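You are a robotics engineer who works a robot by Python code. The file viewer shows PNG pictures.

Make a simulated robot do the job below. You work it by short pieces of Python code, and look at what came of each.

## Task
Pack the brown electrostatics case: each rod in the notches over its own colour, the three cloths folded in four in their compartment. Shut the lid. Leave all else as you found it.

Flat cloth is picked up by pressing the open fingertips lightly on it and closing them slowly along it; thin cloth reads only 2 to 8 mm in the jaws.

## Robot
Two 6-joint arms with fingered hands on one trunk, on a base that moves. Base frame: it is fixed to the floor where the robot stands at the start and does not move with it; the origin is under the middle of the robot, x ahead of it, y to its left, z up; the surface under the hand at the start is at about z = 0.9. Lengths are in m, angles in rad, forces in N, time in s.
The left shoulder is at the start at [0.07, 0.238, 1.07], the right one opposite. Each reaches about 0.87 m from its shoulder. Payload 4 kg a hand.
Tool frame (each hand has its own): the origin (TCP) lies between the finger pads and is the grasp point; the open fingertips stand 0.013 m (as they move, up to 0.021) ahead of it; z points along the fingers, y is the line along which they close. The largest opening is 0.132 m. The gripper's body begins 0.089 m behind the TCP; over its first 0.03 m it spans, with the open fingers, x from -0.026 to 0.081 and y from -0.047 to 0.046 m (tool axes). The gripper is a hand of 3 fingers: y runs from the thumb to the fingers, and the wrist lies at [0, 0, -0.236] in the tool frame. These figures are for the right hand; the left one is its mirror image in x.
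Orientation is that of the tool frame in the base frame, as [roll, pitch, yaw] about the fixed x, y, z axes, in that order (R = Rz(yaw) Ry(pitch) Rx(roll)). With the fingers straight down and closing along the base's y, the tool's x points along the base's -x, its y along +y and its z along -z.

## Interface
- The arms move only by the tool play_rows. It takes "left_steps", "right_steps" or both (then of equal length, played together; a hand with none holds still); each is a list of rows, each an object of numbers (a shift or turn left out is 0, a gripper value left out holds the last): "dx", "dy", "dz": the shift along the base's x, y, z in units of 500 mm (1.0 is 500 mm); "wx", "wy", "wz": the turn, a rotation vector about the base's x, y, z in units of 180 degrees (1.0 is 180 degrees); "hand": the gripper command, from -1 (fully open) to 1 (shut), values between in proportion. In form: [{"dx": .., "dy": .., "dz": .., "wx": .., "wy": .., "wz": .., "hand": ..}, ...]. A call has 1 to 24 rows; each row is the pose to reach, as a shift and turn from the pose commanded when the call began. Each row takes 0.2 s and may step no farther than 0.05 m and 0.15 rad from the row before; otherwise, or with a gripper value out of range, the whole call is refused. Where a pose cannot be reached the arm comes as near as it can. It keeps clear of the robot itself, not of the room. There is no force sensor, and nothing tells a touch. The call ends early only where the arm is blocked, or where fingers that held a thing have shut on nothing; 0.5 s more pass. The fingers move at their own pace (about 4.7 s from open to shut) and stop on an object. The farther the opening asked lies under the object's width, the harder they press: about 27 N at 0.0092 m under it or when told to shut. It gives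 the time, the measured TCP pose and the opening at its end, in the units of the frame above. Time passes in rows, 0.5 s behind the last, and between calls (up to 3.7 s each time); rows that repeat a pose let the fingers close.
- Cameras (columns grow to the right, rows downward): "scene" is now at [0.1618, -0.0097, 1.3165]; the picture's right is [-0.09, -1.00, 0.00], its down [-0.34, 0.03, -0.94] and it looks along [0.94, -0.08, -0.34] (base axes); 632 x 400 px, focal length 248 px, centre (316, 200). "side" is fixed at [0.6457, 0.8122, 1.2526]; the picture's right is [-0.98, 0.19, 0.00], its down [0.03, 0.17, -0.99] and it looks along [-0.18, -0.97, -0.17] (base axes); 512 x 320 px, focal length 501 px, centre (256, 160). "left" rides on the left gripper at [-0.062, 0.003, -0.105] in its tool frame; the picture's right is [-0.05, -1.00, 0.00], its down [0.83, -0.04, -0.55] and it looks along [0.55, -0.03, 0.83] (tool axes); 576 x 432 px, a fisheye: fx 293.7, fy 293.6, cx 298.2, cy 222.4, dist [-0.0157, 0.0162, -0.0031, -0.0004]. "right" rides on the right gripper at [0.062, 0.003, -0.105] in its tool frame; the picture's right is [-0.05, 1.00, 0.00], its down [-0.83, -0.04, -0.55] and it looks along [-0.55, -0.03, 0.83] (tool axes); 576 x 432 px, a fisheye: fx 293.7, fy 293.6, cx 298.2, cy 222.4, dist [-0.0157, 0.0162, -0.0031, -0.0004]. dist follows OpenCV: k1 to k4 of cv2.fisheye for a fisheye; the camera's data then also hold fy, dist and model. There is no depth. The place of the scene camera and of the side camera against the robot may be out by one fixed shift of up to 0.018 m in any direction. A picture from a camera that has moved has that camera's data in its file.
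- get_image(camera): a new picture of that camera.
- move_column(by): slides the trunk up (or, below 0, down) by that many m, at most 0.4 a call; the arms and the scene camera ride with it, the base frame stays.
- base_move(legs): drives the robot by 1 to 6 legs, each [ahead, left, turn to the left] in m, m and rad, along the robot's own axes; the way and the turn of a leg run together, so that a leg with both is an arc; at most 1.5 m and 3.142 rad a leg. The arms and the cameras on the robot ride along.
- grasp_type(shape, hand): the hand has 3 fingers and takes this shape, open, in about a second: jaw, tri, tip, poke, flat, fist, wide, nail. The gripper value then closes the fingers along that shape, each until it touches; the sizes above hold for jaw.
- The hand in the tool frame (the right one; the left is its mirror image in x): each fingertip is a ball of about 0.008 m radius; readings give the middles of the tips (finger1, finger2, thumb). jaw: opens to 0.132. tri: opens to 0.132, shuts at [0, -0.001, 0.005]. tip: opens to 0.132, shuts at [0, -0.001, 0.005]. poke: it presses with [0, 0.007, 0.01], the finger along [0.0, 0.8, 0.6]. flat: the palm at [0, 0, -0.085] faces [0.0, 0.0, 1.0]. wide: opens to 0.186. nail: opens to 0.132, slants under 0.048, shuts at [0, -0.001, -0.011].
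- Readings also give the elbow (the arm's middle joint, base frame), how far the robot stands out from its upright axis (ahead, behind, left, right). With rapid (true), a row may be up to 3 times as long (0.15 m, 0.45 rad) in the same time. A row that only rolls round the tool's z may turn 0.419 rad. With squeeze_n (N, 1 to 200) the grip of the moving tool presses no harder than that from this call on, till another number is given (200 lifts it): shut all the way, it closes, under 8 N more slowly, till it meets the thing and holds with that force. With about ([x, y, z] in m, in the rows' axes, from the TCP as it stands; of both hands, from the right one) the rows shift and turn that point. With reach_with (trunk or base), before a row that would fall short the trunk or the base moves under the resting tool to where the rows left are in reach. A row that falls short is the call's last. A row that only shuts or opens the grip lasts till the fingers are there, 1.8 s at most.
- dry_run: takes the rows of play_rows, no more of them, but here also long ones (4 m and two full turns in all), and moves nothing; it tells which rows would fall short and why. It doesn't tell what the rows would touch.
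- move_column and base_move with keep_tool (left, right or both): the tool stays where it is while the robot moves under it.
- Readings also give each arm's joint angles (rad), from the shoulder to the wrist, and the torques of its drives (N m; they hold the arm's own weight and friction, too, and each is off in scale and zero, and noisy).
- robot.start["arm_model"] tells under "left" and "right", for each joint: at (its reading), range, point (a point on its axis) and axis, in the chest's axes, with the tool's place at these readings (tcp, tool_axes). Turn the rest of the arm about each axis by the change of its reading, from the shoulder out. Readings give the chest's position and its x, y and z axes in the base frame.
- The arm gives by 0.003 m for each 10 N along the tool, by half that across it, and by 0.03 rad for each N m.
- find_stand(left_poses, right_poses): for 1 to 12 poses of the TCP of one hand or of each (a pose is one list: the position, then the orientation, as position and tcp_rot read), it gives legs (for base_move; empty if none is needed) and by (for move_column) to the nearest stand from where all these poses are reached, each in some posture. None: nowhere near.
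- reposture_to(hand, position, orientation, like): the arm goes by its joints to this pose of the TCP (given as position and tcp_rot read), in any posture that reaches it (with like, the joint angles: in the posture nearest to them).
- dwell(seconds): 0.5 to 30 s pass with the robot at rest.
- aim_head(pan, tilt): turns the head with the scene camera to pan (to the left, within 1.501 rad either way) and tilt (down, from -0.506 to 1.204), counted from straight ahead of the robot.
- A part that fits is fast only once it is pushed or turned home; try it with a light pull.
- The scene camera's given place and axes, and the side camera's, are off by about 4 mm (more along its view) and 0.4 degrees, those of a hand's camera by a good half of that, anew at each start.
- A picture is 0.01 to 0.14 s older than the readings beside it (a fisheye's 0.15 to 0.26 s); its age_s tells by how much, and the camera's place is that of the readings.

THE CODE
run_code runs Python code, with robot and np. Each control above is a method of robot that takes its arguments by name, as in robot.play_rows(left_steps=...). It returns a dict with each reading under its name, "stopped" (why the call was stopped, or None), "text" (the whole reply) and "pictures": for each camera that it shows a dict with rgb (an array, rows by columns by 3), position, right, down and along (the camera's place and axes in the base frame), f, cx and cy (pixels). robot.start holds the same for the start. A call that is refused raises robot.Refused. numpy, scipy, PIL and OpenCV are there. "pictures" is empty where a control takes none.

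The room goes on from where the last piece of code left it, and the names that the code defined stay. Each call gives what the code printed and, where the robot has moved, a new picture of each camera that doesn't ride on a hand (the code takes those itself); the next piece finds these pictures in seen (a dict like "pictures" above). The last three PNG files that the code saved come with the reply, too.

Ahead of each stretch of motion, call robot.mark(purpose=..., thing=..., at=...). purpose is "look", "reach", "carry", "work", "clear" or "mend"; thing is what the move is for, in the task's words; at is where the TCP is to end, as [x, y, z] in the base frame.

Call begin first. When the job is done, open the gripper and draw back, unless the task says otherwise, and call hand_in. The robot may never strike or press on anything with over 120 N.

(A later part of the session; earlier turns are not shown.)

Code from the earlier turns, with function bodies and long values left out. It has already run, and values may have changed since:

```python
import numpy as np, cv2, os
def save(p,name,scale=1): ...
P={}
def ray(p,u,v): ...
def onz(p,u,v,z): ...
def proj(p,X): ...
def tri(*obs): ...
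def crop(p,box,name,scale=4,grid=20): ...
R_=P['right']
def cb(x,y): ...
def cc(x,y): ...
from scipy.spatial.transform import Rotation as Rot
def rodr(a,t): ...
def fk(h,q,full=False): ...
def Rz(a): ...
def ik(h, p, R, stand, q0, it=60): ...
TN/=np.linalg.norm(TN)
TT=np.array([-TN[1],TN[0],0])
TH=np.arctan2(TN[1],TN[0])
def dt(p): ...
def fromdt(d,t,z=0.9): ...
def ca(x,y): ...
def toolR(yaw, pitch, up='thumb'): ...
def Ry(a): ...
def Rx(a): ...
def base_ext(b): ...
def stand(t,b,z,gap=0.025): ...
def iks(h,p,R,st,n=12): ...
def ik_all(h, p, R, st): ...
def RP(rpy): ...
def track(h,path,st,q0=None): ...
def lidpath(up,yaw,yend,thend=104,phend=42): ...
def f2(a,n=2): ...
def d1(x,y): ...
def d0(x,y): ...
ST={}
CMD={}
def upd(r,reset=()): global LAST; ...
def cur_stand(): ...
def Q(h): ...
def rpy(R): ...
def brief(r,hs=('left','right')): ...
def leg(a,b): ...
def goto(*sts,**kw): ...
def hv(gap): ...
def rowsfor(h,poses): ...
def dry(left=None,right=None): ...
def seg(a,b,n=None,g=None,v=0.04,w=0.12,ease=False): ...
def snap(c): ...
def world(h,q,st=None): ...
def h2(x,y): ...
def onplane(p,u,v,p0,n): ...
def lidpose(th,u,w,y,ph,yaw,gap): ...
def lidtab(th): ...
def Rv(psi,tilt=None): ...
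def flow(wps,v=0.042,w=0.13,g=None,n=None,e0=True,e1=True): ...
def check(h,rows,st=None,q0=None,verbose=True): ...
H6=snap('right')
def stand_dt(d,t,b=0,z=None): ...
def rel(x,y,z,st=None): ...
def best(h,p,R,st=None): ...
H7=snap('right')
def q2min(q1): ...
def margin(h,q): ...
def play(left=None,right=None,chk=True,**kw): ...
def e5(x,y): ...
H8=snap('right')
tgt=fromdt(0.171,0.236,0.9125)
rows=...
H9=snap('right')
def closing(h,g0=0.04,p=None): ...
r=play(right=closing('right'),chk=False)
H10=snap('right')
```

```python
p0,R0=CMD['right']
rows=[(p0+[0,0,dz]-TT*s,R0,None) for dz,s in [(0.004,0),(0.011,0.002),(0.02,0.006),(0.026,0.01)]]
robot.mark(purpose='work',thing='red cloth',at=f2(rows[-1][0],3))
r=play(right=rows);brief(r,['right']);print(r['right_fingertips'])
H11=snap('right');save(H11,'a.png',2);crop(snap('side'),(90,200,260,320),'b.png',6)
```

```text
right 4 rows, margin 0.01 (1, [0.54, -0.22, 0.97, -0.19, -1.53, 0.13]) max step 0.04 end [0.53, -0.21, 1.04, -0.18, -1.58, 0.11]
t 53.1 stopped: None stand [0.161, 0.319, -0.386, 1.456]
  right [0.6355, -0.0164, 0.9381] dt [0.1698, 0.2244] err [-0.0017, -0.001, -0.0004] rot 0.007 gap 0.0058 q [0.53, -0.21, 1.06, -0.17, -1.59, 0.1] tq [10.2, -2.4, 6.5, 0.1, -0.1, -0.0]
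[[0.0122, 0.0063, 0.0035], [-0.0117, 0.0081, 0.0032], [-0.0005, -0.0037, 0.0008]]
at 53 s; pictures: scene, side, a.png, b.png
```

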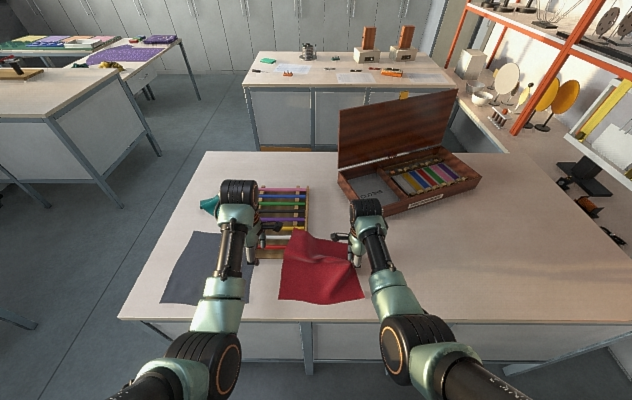

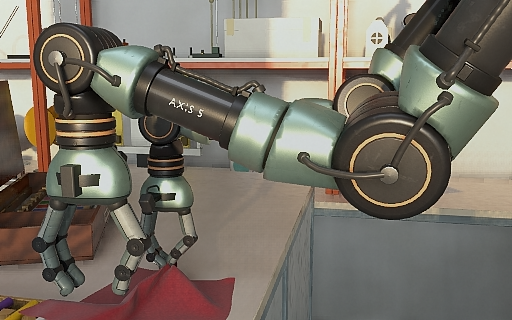

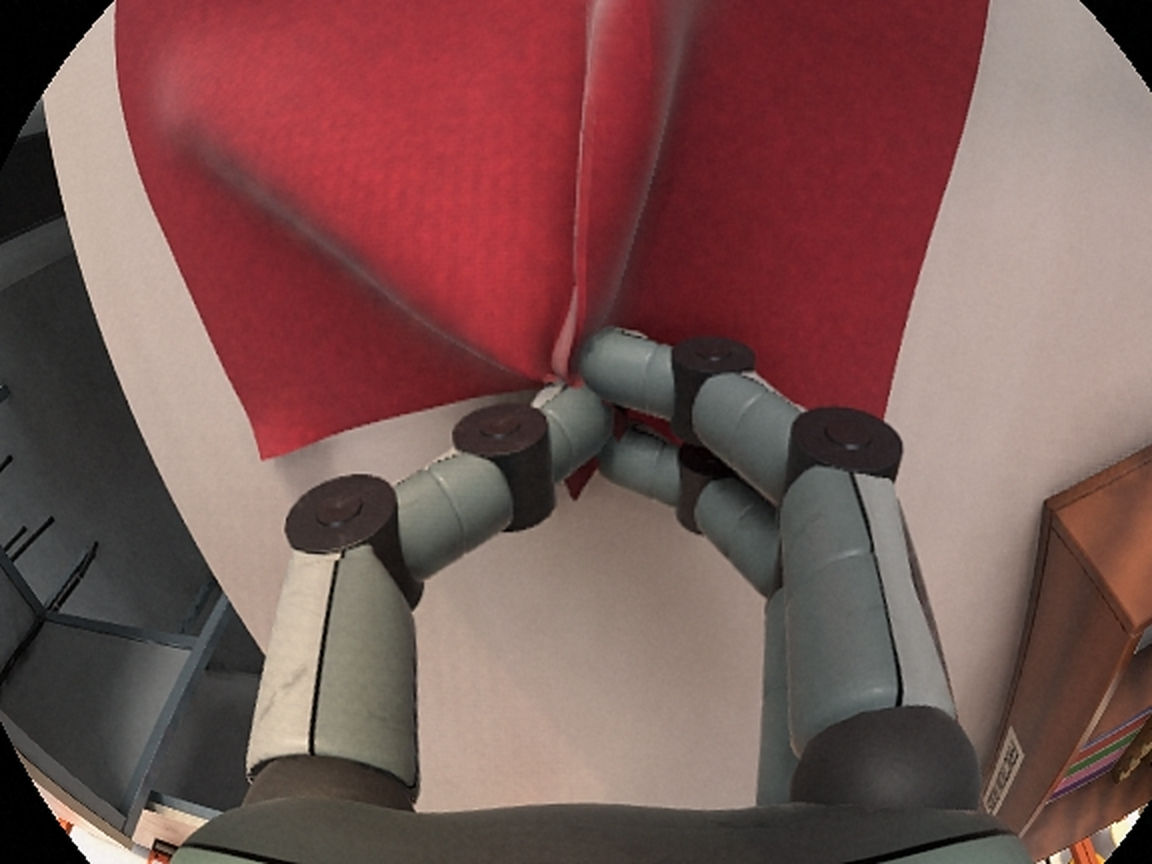

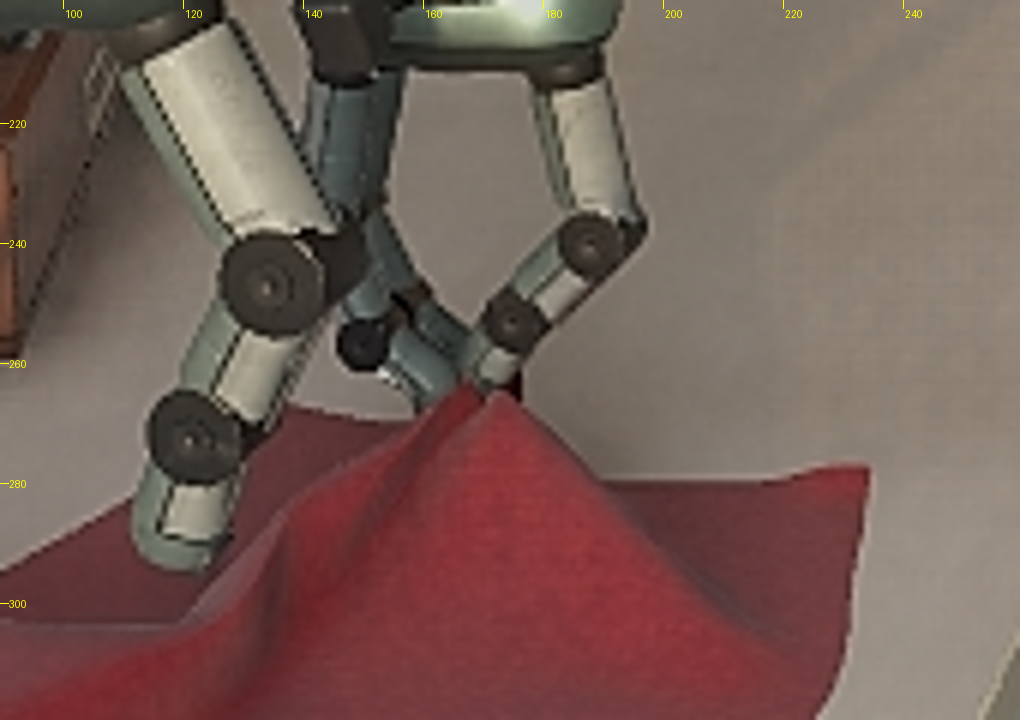

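```python
robot.mark(purpose='work',thing='red cloth',at=f2(CMD['right'][0]-TT*0.118,3))
r=goto(stand_dt(-0.400,0.238));brief(r)
S6=snap('scene');crop(S6,(200,190,400,330),'a.png',6);G8=snap('left');save(G8,'b.png',2);save(snap('right'),'c.png',2)
```

```text
t 55.0 stopped: None stand [0.112, 0.207, -0.386, 1.456]
  left [0.6664, 0.1559, 1.0296] dt [0.1334, 0.3957] err [0.0, 0.0, 0.0] rot 0.0 gap 0.0394 q [0.43, -0.21, 1.5, -0.2, -1.93, 0.02] tq [12.1, -2.4, 5.3, -0.1, 0.1, -0.1]
  right [0.5862, -0.1271, 0.9381] dt [0.1659, 0.1033] err [0.0, 0.0, 0.0] rot 0.0 gap 0.0058 q [0.53, -0.21, 1.05, -0.18, -1.59, 0.1] tq [10.4, -2.9, 6.5, 0.2, 0.0, 0.0]
at 55 s; pictures: scene, side, a.png, b.png, c.png
```

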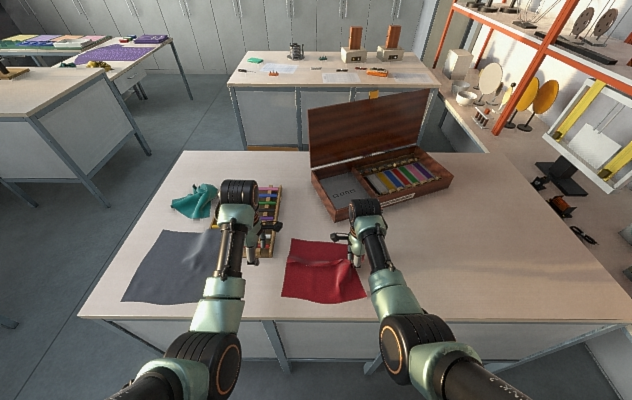

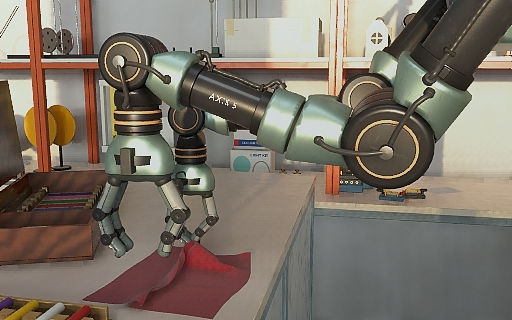

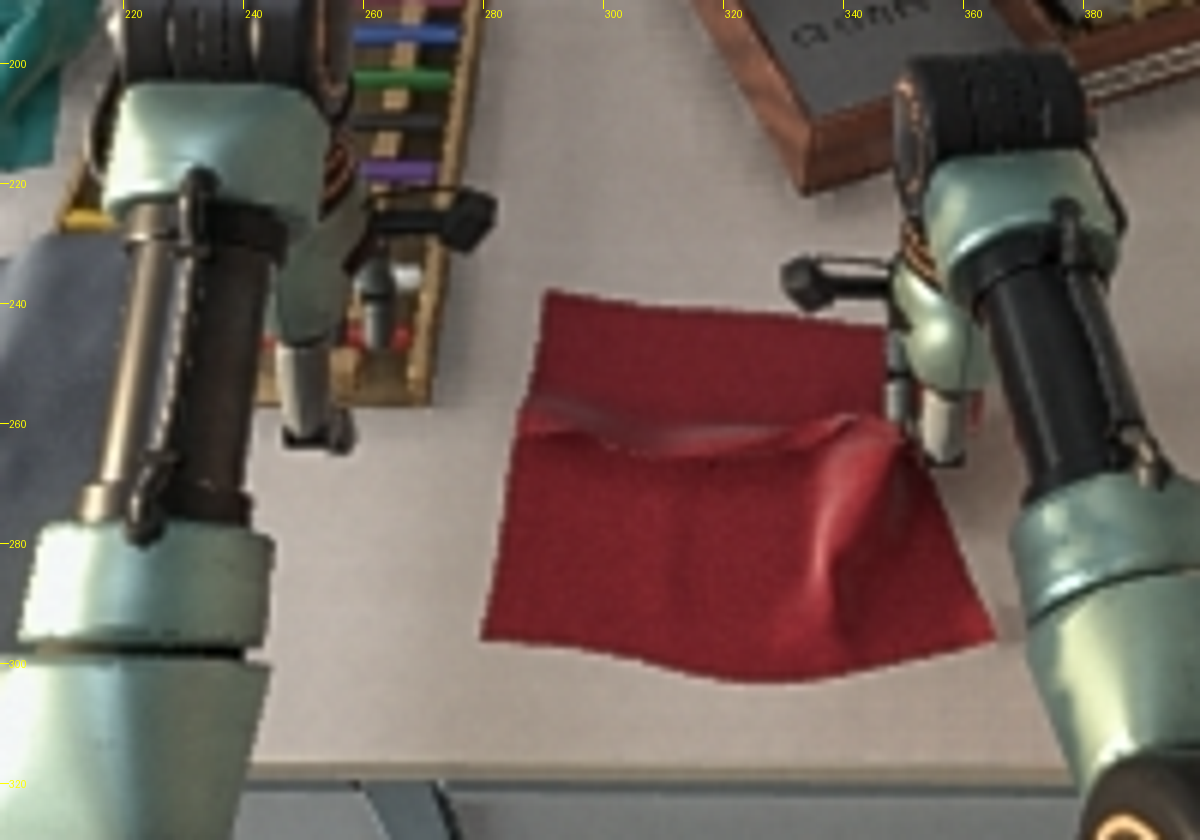

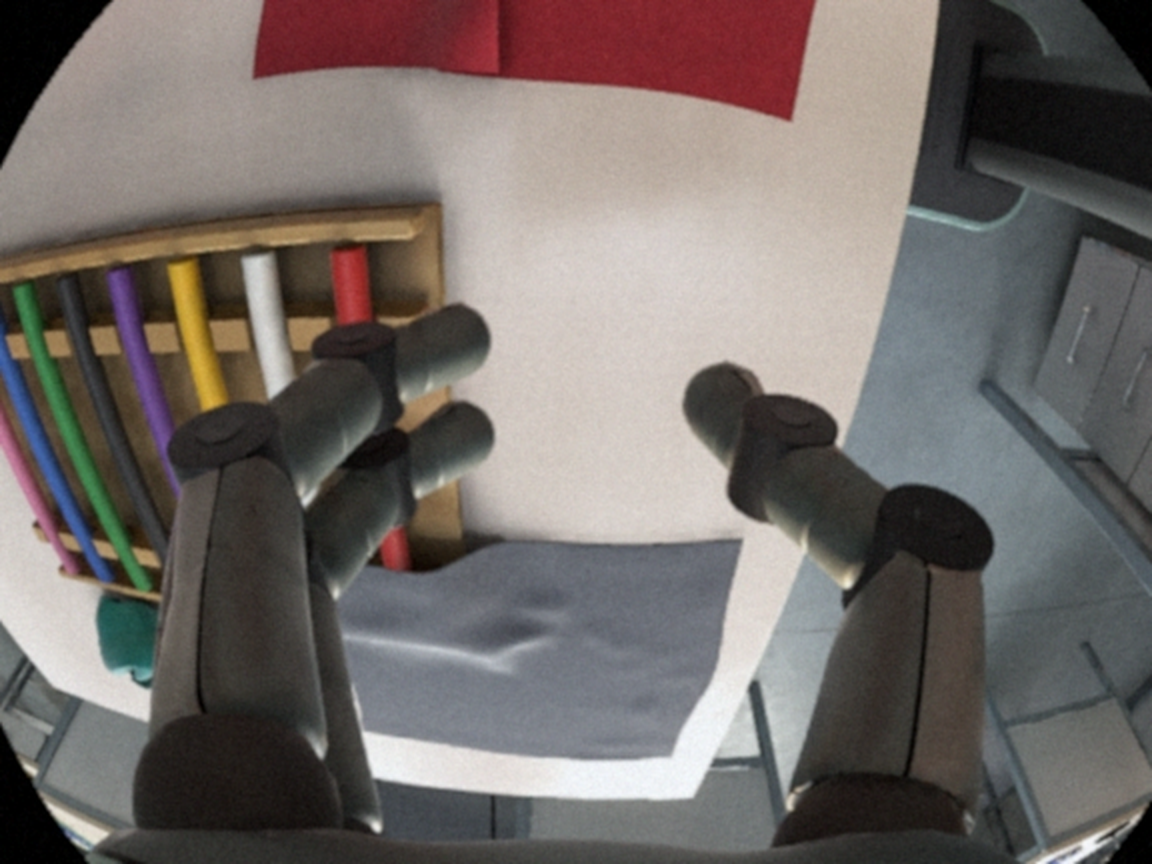

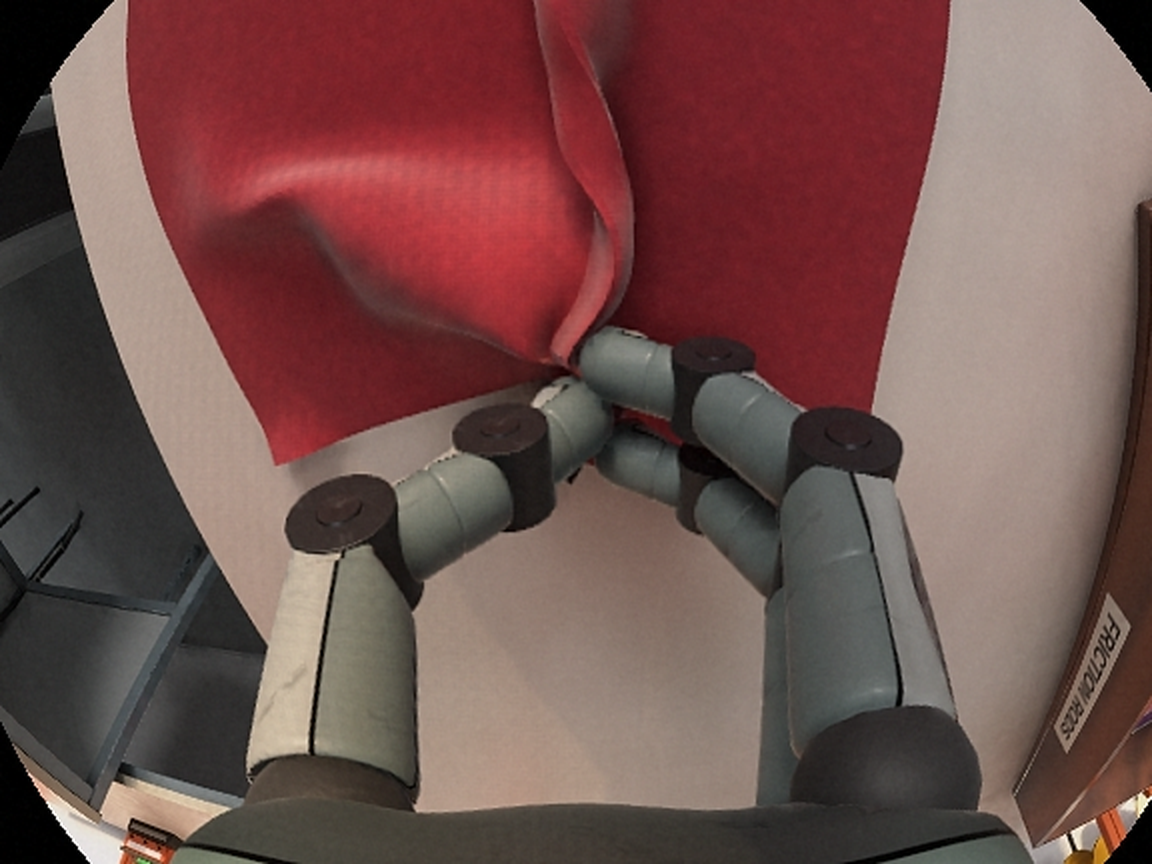

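```python
def tool_from_cam(h,pic):
    Rc=np.c_[pic['right'],pic['down'],pic['along']];Rc=Rot.from_matrix(Rc).as_matrix()
    Rt=Rc@CAMT[h][1].T;return (np.array(pic['position'])-Rt@CAMT[h][0],Rt)
def mk(h,pic,pose):
    Rc=Rot.from_matrix(np.c_[pic['right'],pic['down'],pic['along']]).as_matrix()
    return (pose[1].T@(np.array(pic['position'])-pose[0]),pose[1].T@Rc)
CAMT={'right':mk('right',P['right'],(np.array(robot.start['right_position']),RP(robot.start['right_tcp_rot']))),'left':mk('left',P['left'],(np.array(robot.start['left_position']),RP(robot.start['left_tcp_rot'])))}
print(CAMT)
def sync(hs=('left','right')):
    out={}
    for h in hs:
        out[h]=snap(h);new=tool_from_cam(h,out[h]);print(h,'sync shift',f2(new[0]-CMD[h][0],4),round(float(Rot.from_matrix(new[1]@CMD[h][1].T).magnitude()),4));ST[h]=CMD[h]=new
    return out
pp=sync();G8=pp['left'];S6=snap('scene');SD6=snap('side')
print('near',dt(onz(G8,*h2(792,121),0.901)),'far',dt(onz(G8,*h2(254,78),0.901)))
def e6(x,y): return (200+x/6-.5,190+y/6-.5)
print('scene near',dt(onz(S6,*e6(481,640),0.901)),'far',dt(onz(S6,*e6(546,289),0.901)))
for q in [(420,67),(498,73),(560,77)]:
    print([f2(dt(onz(G8,*h2(*q),z)),3) for z in (0.901,0.91,0.92)])
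crop(SD6,(70,220,260,320),'a.png',7);crop(G8,(110,0,430,90),'b.png',4)
```

```text
{'right': (array([ 0.062 ,  0.0025, -0.1046]), array([[-0.052 , -0.8313, -0.5534],
       [ 0.9986, -0.0436, -0.0283],
       [-0.0006, -0.5541,  0.8324]])), 'left': (array([-0.0631,  0.0049, -0.105 ]), array([[-0.0499,  0.8308,  0.5543],
       [-0.9988, -0.0406, -0.029 ],
       [-0.0016, -0.5551,  0.8318]]))}
left sync shift [0.0016, 0.0064, -0.0007] 0.0029
right sync shift [0.002, 0.0021, 0.0001] 0.0038
near [0.0614 0.3375] far [0.2805 0.3203]
scene near [0.0625 0.3498] far [0.2807 0.3323]
[[0.206, 0.325], [0.203, 0.325], [0.201, 0.326]]
[[0.175, 0.328], [0.174, 0.329], [0.172, 0.329]]
[[0.152, 0.33], [0.151, 0.33], [0.151, 0.331]]
at 55 s; pictures: a.png, b.png
```

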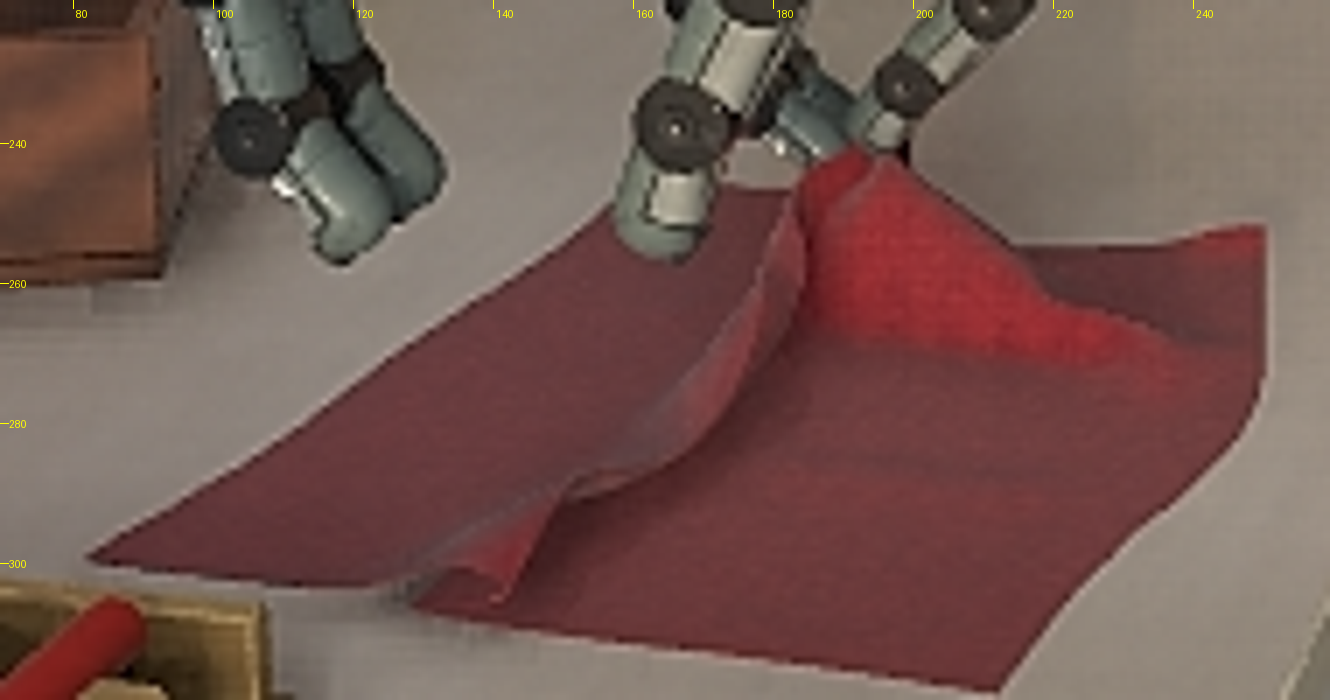

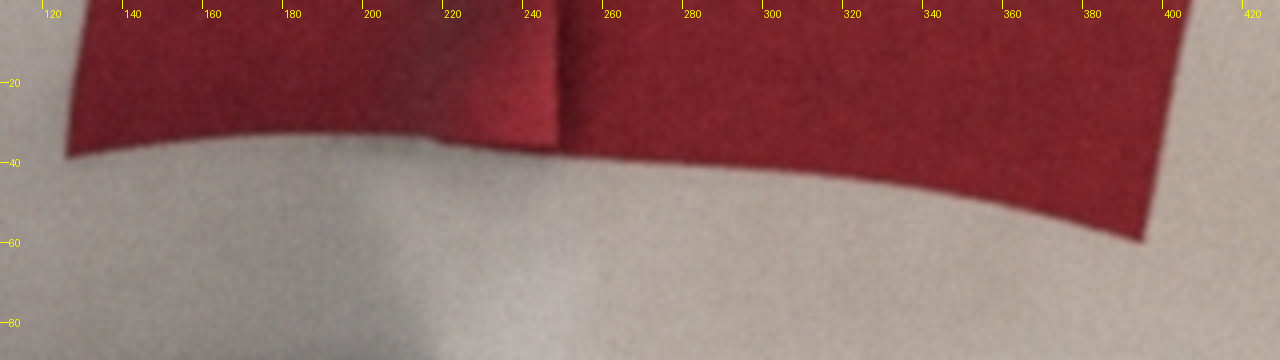

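```python
def refresh():
    s=snap('scene');return s
print(cur_stand(),dt(CMD['right'][0]),dt(CMD['left'][0]))
pR=CMD['right'][0]+[0,0,-0.006]
rr=seg(CMD['right'],(pR,Rv(TH,0.22*TN)),n=5)
ll=flow([CMD['left'],(fromdt(0.175,0.385,1.0),Rv(TH)),(fromdt(0.187,0.36,0.965),Rv(TH))],n=5)
robot.mark(purpose='reach',thing='red cloth',at=f2(fromdt(0.187,0.308,0.915),3))
r=play(left=ll,right=rr);brief(r)
r=goto(stand_dt(-0.398,0.188),keep_tool='right');brief(r)
pp=sync();G9=pp['left'];save(G9,'a.png',2);save(pp['right'],'b.png',2)
```

```text
(0.1115, 0.2074, np.float64(-0.3860216415245818), 1.4556) [0.1669 0.1061] [0.1325 0.4022]
left 5 rows, margin 0.02 (0, [0.46, -0.18, 1.43, -0.17, -1.9, 0.03]) max step 0.13 end [0.61, -0.22, 0.99, -0.18, -1.62, 0.12]
right 5 rows, margin 0.03 (0, [0.53, -0.2, 1.04, -0.13, -1.58, 0.1]) max step 0.06 end [0.51, -0.11, 1.05, 0.12, -1.56, 0.06]
t 56.8 stopped: None stand [0.113, 0.209, -0.386, 1.456]
  left [0.7012, 0.0982, 0.9655] dt [0.1874, 0.3554] err [-0.0014, -0.0045, 0.0005] rot 0.002 gap 0.0394 q [0.62, -0.23, 0.99, -0.19, -1.61, 0.13] tq [13.2, -3.4, 5.9, 0.1, -0.0, -0.1]
  right [0.5869, -0.1256, 0.9331] dt [0.1659, 0.105] err [-0.0013, -0.0006, 0.0009] rot 0.003 gap 0.0058 q [0.51, -0.11, 1.07, 0.13, -1.57, 0.05] tq [9.7, -1.4, 7.2, 0.3, -0.1, 0.0]
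t 58.6 stopped: None stand [0.097, 0.166, -0.387, 1.456]
  left [0.6854, 0.0535, 0.965] dt [0.1896, 0.308] err [0.0, 0.0, 0.0] rot 0.0 gap 0.0394 q [0.62, -0.23, 0.98, -0.19, -1.61, 0.13] tq [13.3, -3.2, 6.0, 0.0, -0.0, -0.1]
  right [0.5874, -0.1244, 0.9324] dt [0.1659, 0.1063] err [0.0, 0.0, 0.0] rot 0.0 gap 0.0058 q [0.52, -0.2, 1.03, 0.05, -1.53, 0.1] tq [9.6, -2.3, 7.1, 0.3, -0.1, -0.0]
left sync shift [0.0, 0.0031, -0.0] 0.0019
right sync shift [0.0005, -0.0007, 0.0002] 0.0022
at 59 s; pictures: scene, side, a.png, b.png
```

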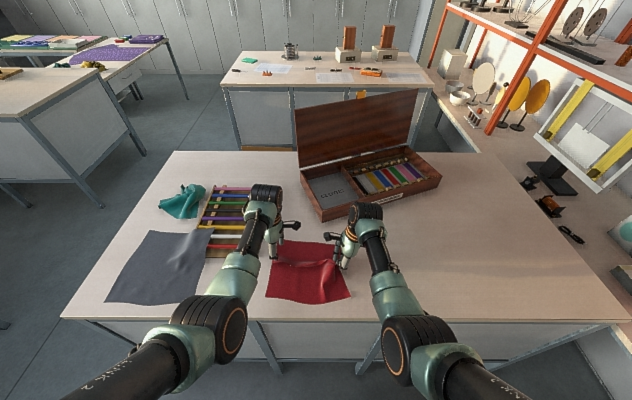

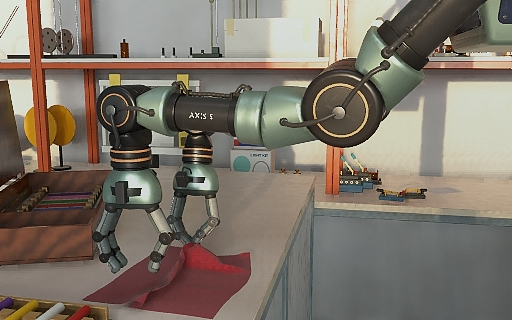

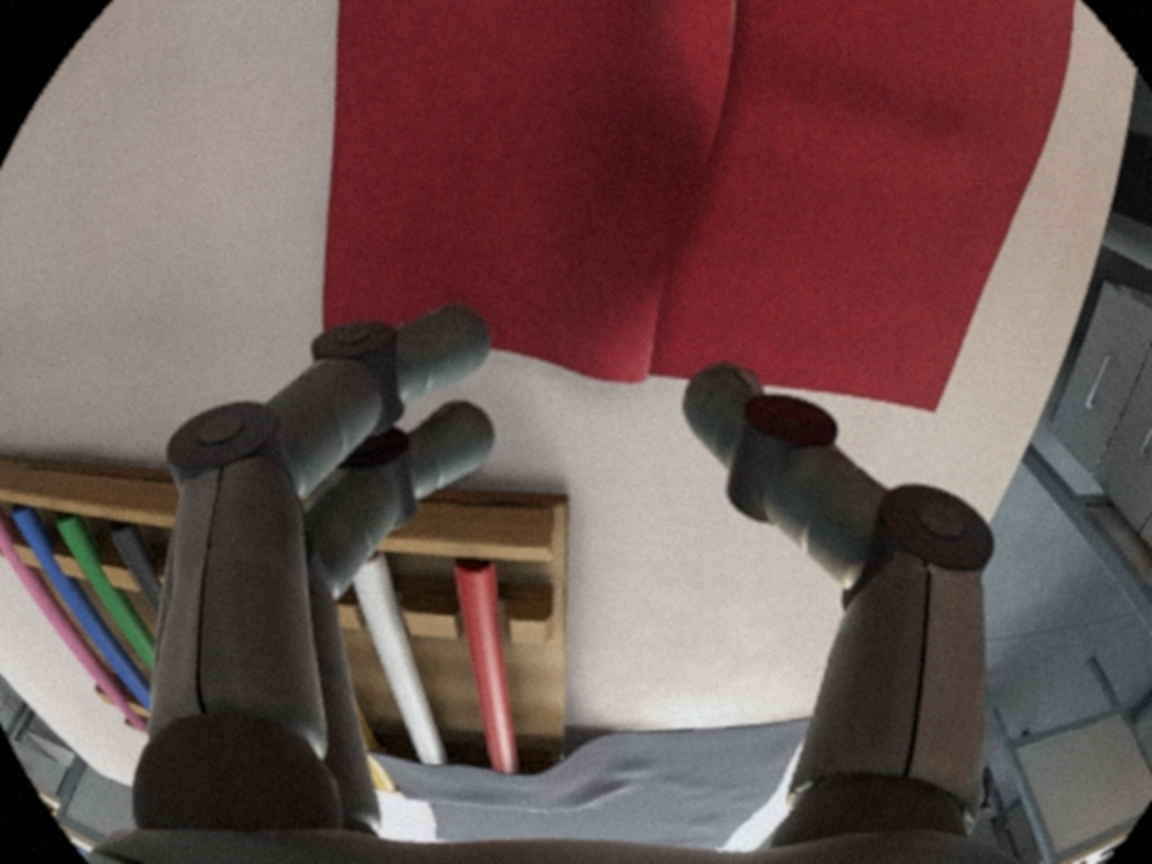

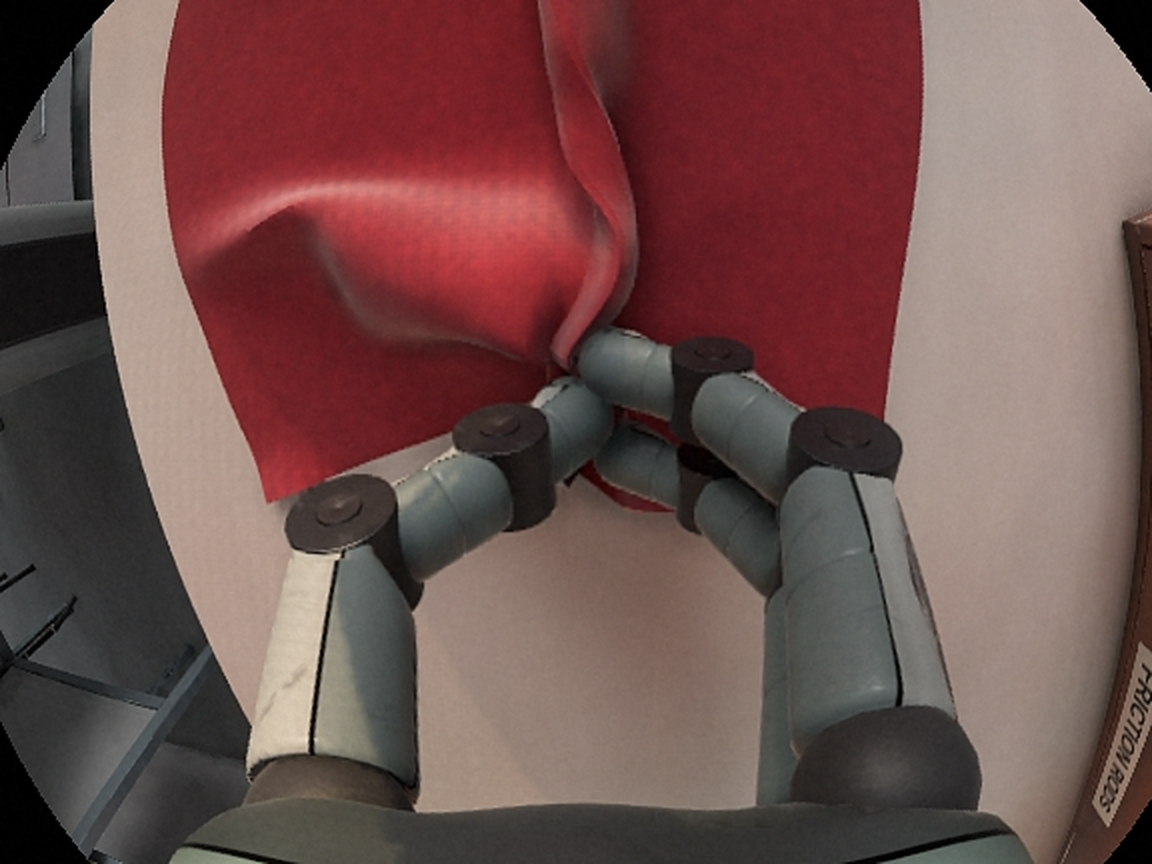

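```python
CAMT['left']=(np.array([-0.062,0.003,-0.105]),CAMT['left'][1]);CAMT['right']=(np.array([0.062,0.003,-0.105]),CAMT['right'][1])
upd(LAST,('left','right'))
print('near',dt(onz(G9,*h2(935,410),0.901)),'far',dt(onz(G9,*h2(323,330),0.901)),'crest',dt(onz(G9,*h2(650,378),0.904)),dt(onz(G9,*h2(665,270),0.904)),'edge',dt(onz(G9,*h2(500,350),0.901)),dt(onz(G9,*h2(670,376),0.901)))
tgt=fromdt(0.190,0.306,0.9135);Rl=Rv(TH)
rows=flow([CMD['left'],(tgt+[0,0,0.012],Rl)],v=0.025,e1=False)+[(tgt+[0,0,0.005],Rl,None),(tgt+[0,0,0.0015],Rl,None),(tgt,Rl,None)]
robot.mark(purpose='work',thing='red cloth',at=f2(tgt,3))
r=play(left=rows);brief(r,['left']);print(r['left_fingertips'])
save(snap('left'),'a.png',2);crop(snap('side'),(70,220,260,320),'b.png',7)
```

```text
near [0.0614 0.3383] far [0.2806 0.3187] crest [0.172  0.3318] [0.1708 0.2958] edge [0.22   0.3254] [0.1652 0.3322]
left 6 rows, margin 0.03 (0, [0.62, -0.23, 0.94, -0.18, -1.58, 0.13]) max step 0.08 end [0.66, -0.21, 0.74, -0.17, -1.42, 0.16]
t 60.1 stopped: None stand [0.095, 0.165, -0.387, 1.456]
  left [0.6848, 0.0505, 0.9149] dt [0.1902, 0.305] err [-0.0002, -0.001, 0.0014] rot 0.001 gap 0.0396 q [0.66, -0.21, 0.75, -0.17, -1.42, 0.15] tq [12.7, -3.1, 4.6, -0.0, 0.1, 0.0]
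[[-0.0122, 0.0282, 0.0047], [0.0121, 0.028, 0.0044], [0.0001, -0.0286, 0.0038]]
at 60 s; pictures: scene, side, a.png, b.png
```

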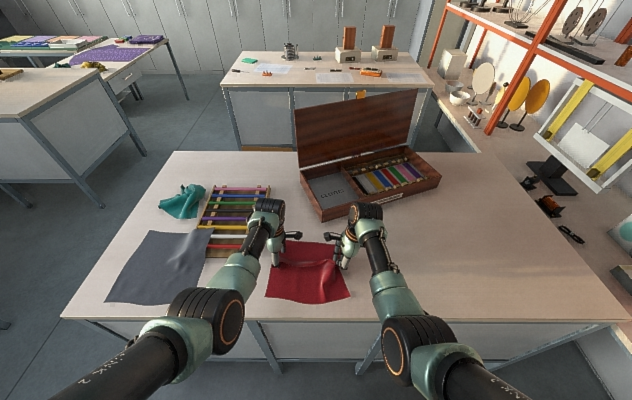

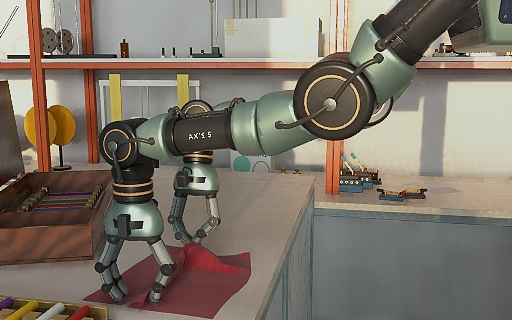

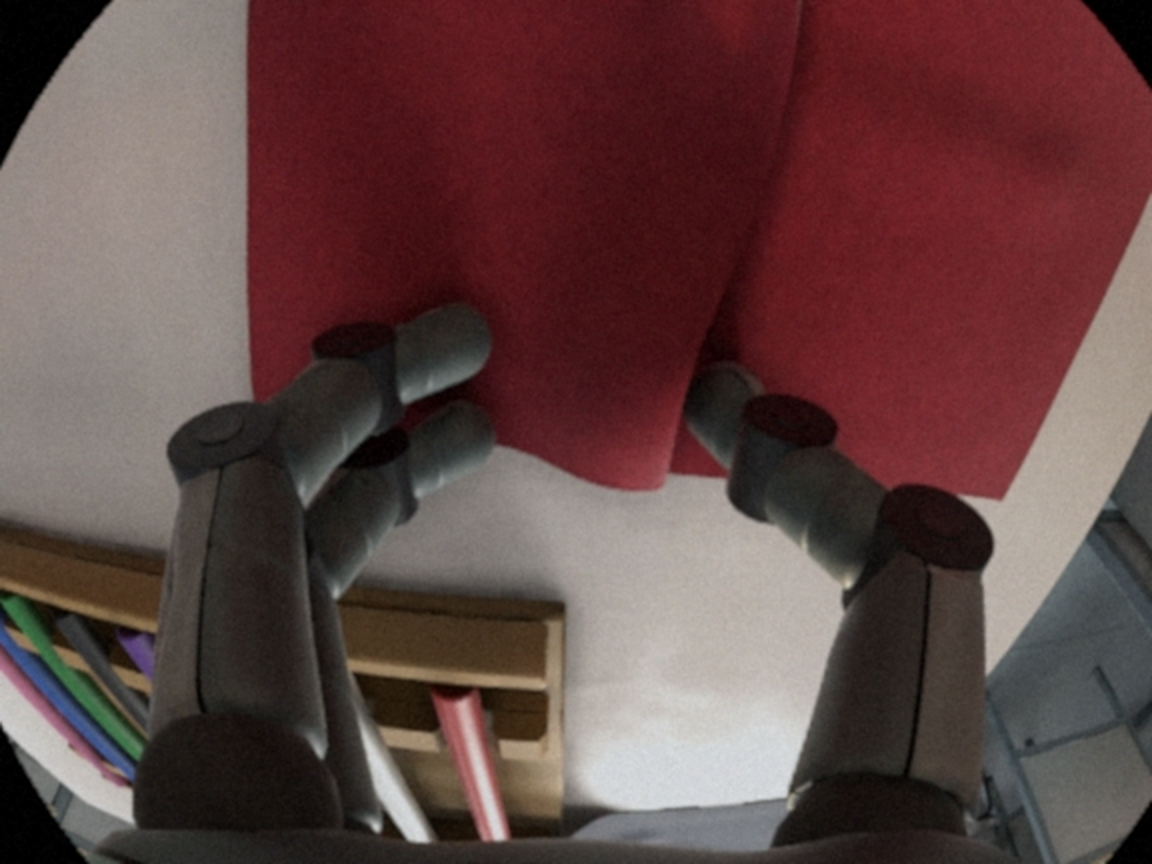

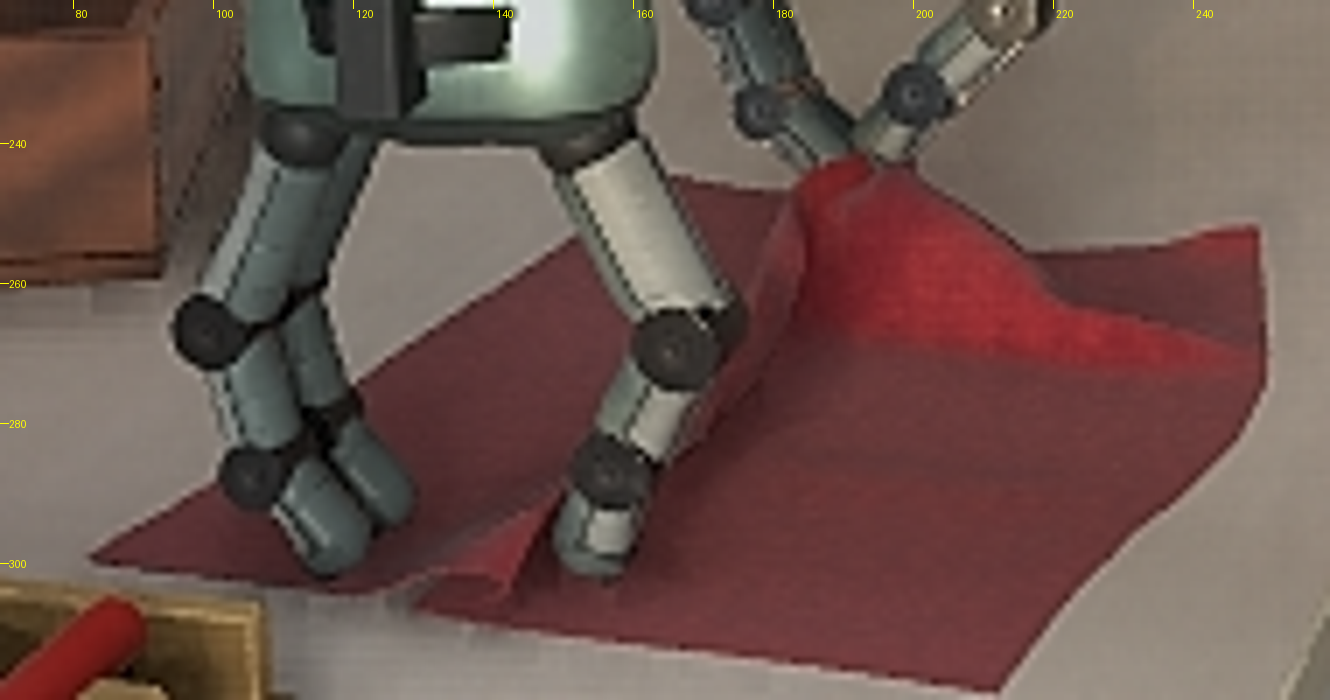

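```python
p0=tgt+[0,0,-0.001]
rows=[(p0,Rl,hv(g)) for g in np.linspace(0.045,0.088,9)]
r=play(left=rows,chk=False);brief(r,['left']);print(r['left_fingertips'])
G10=snap('left');save(G10,'a.png',2);crop(snap('side'),(60,220,260,320),'b.png',7)
```

```text
t 62.7 stopped: None stand [0.095, 0.165, -0.387, 1.456]
  left [0.6849, 0.0503, 0.9141] dt [0.1904, 0.3048] err [-0.0001, -0.0012, 0.0016] rot 0.006 gap 0.0938 q [0.66, -0.21, 0.75, -0.17, -1.42, 0.16] tq [11.7, -3.1, 4.8, -0.2, 0.0, 0.0]
[[-0.0115, 0.0567, 0.0045], [0.0118, 0.0555, 0.0048], [0.0014, -0.0522, 0.0048]]
at 64 s; pictures: scene, side, a.png, b.png
```

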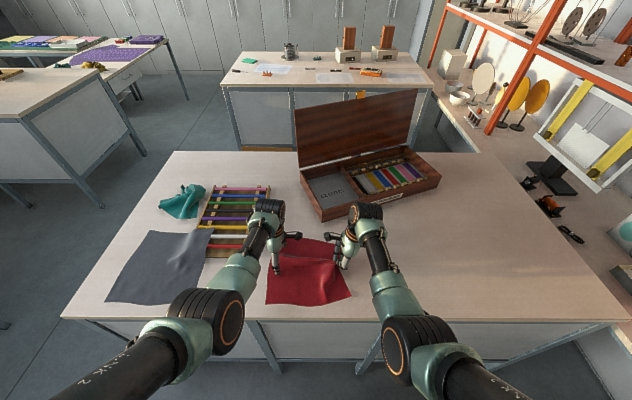

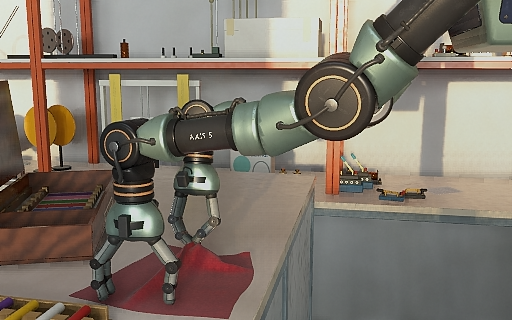

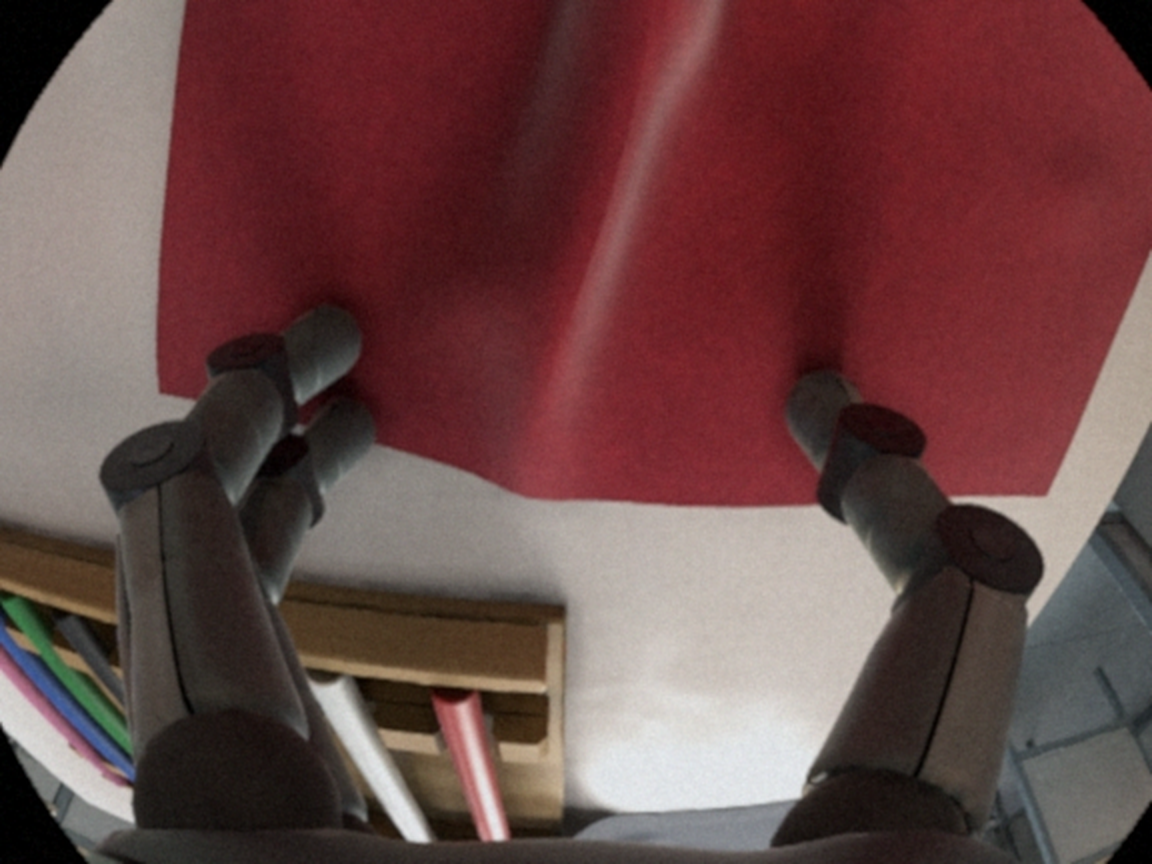

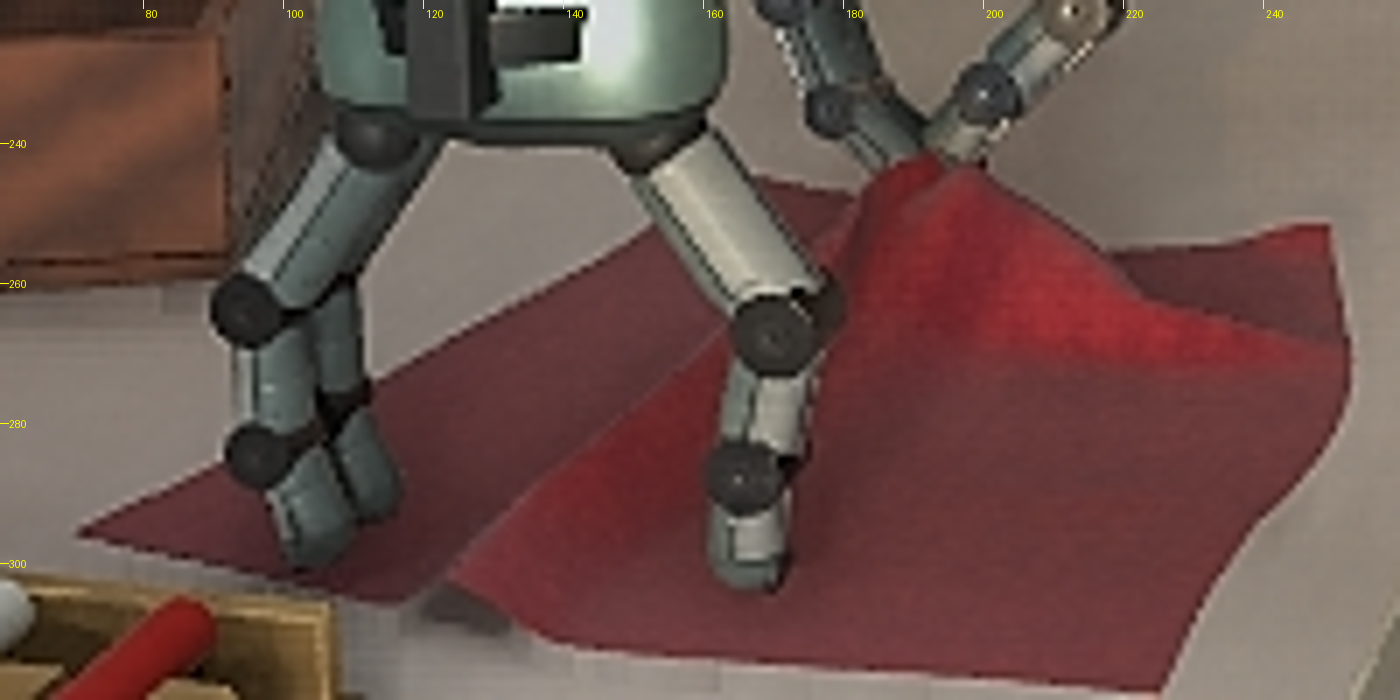

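```python
a=dt(onz(G10,*h2(1046,495),0.901));b=dt(onz(G10,*h2(160,393),0.901));print(a,b,np.linalg.norm(a-b),[dt(onz(G10,*h2(*q),z)) for q,z in [((680,505),.901),((525,497),.91),((400,452),.901)]])
c=(a[0]+b[0])/2+0.004;print(c)
tgt=fromdt(c,0.311,0.9125)
up=0.02
rows=[(p0+[0,0,0.008],Rl,None),(p0+[0,0,up],Rl,hv(0.07))]+seg((p0+[0,0,up],Rl),(tgt+[0,0,up],Rl),n=7,g=hv(0.028))+[(tgt+[0,0,dz],Rl,hv(0.028)) for dz in(0.015,0.010,0.005,0.002,0)]
robot.mark(purpose='reach',thing='red cloth',at=f2(tgt,3))
r=play(left=rows);brief(r,['left']);print(r['left_fingertips'])
G11=snap('left');save(G11,'a.png',2);crop(snap('side'),(60,220,260,320),'b.png',7)
```

```text
[0.0424 0.335 ] [0.3147 0.312 ] 0.2732389506145863 [array([0.1677, 0.3409]), array([0.2071, 0.333 ]), array([0.2403, 0.3279])]
0.18257049973120545
left 14 rows, margin 0.04 (8, [0.6, -0.21, 0.9, -0.18, -1.52, 0.13]) max step 0.06 end [0.62, -0.21, 0.81, -0.17, -1.44, 0.14]
t 67.3 stopped: None stand [0.095, 0.165, -0.387, 1.456]
  left [0.6796, 0.0578, 0.9148] dt [0.1826, 0.3098] err [-0.0004, -0.0011, 0.0023] rot 0.002 gap 0.0275 q [0.62, -0.21, 0.83, -0.17, -1.45, 0.14] tq [11.2, -2.9, 4.2, 0.1, -0.0, -0.0]
[[-0.0125, 0.0216, 0.0045], [0.0119, 0.0205, 0.0052], [-0.0004, -0.0234, 0.0039]]
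at 67 s; pictures: scene, side, a.png, b.png
```

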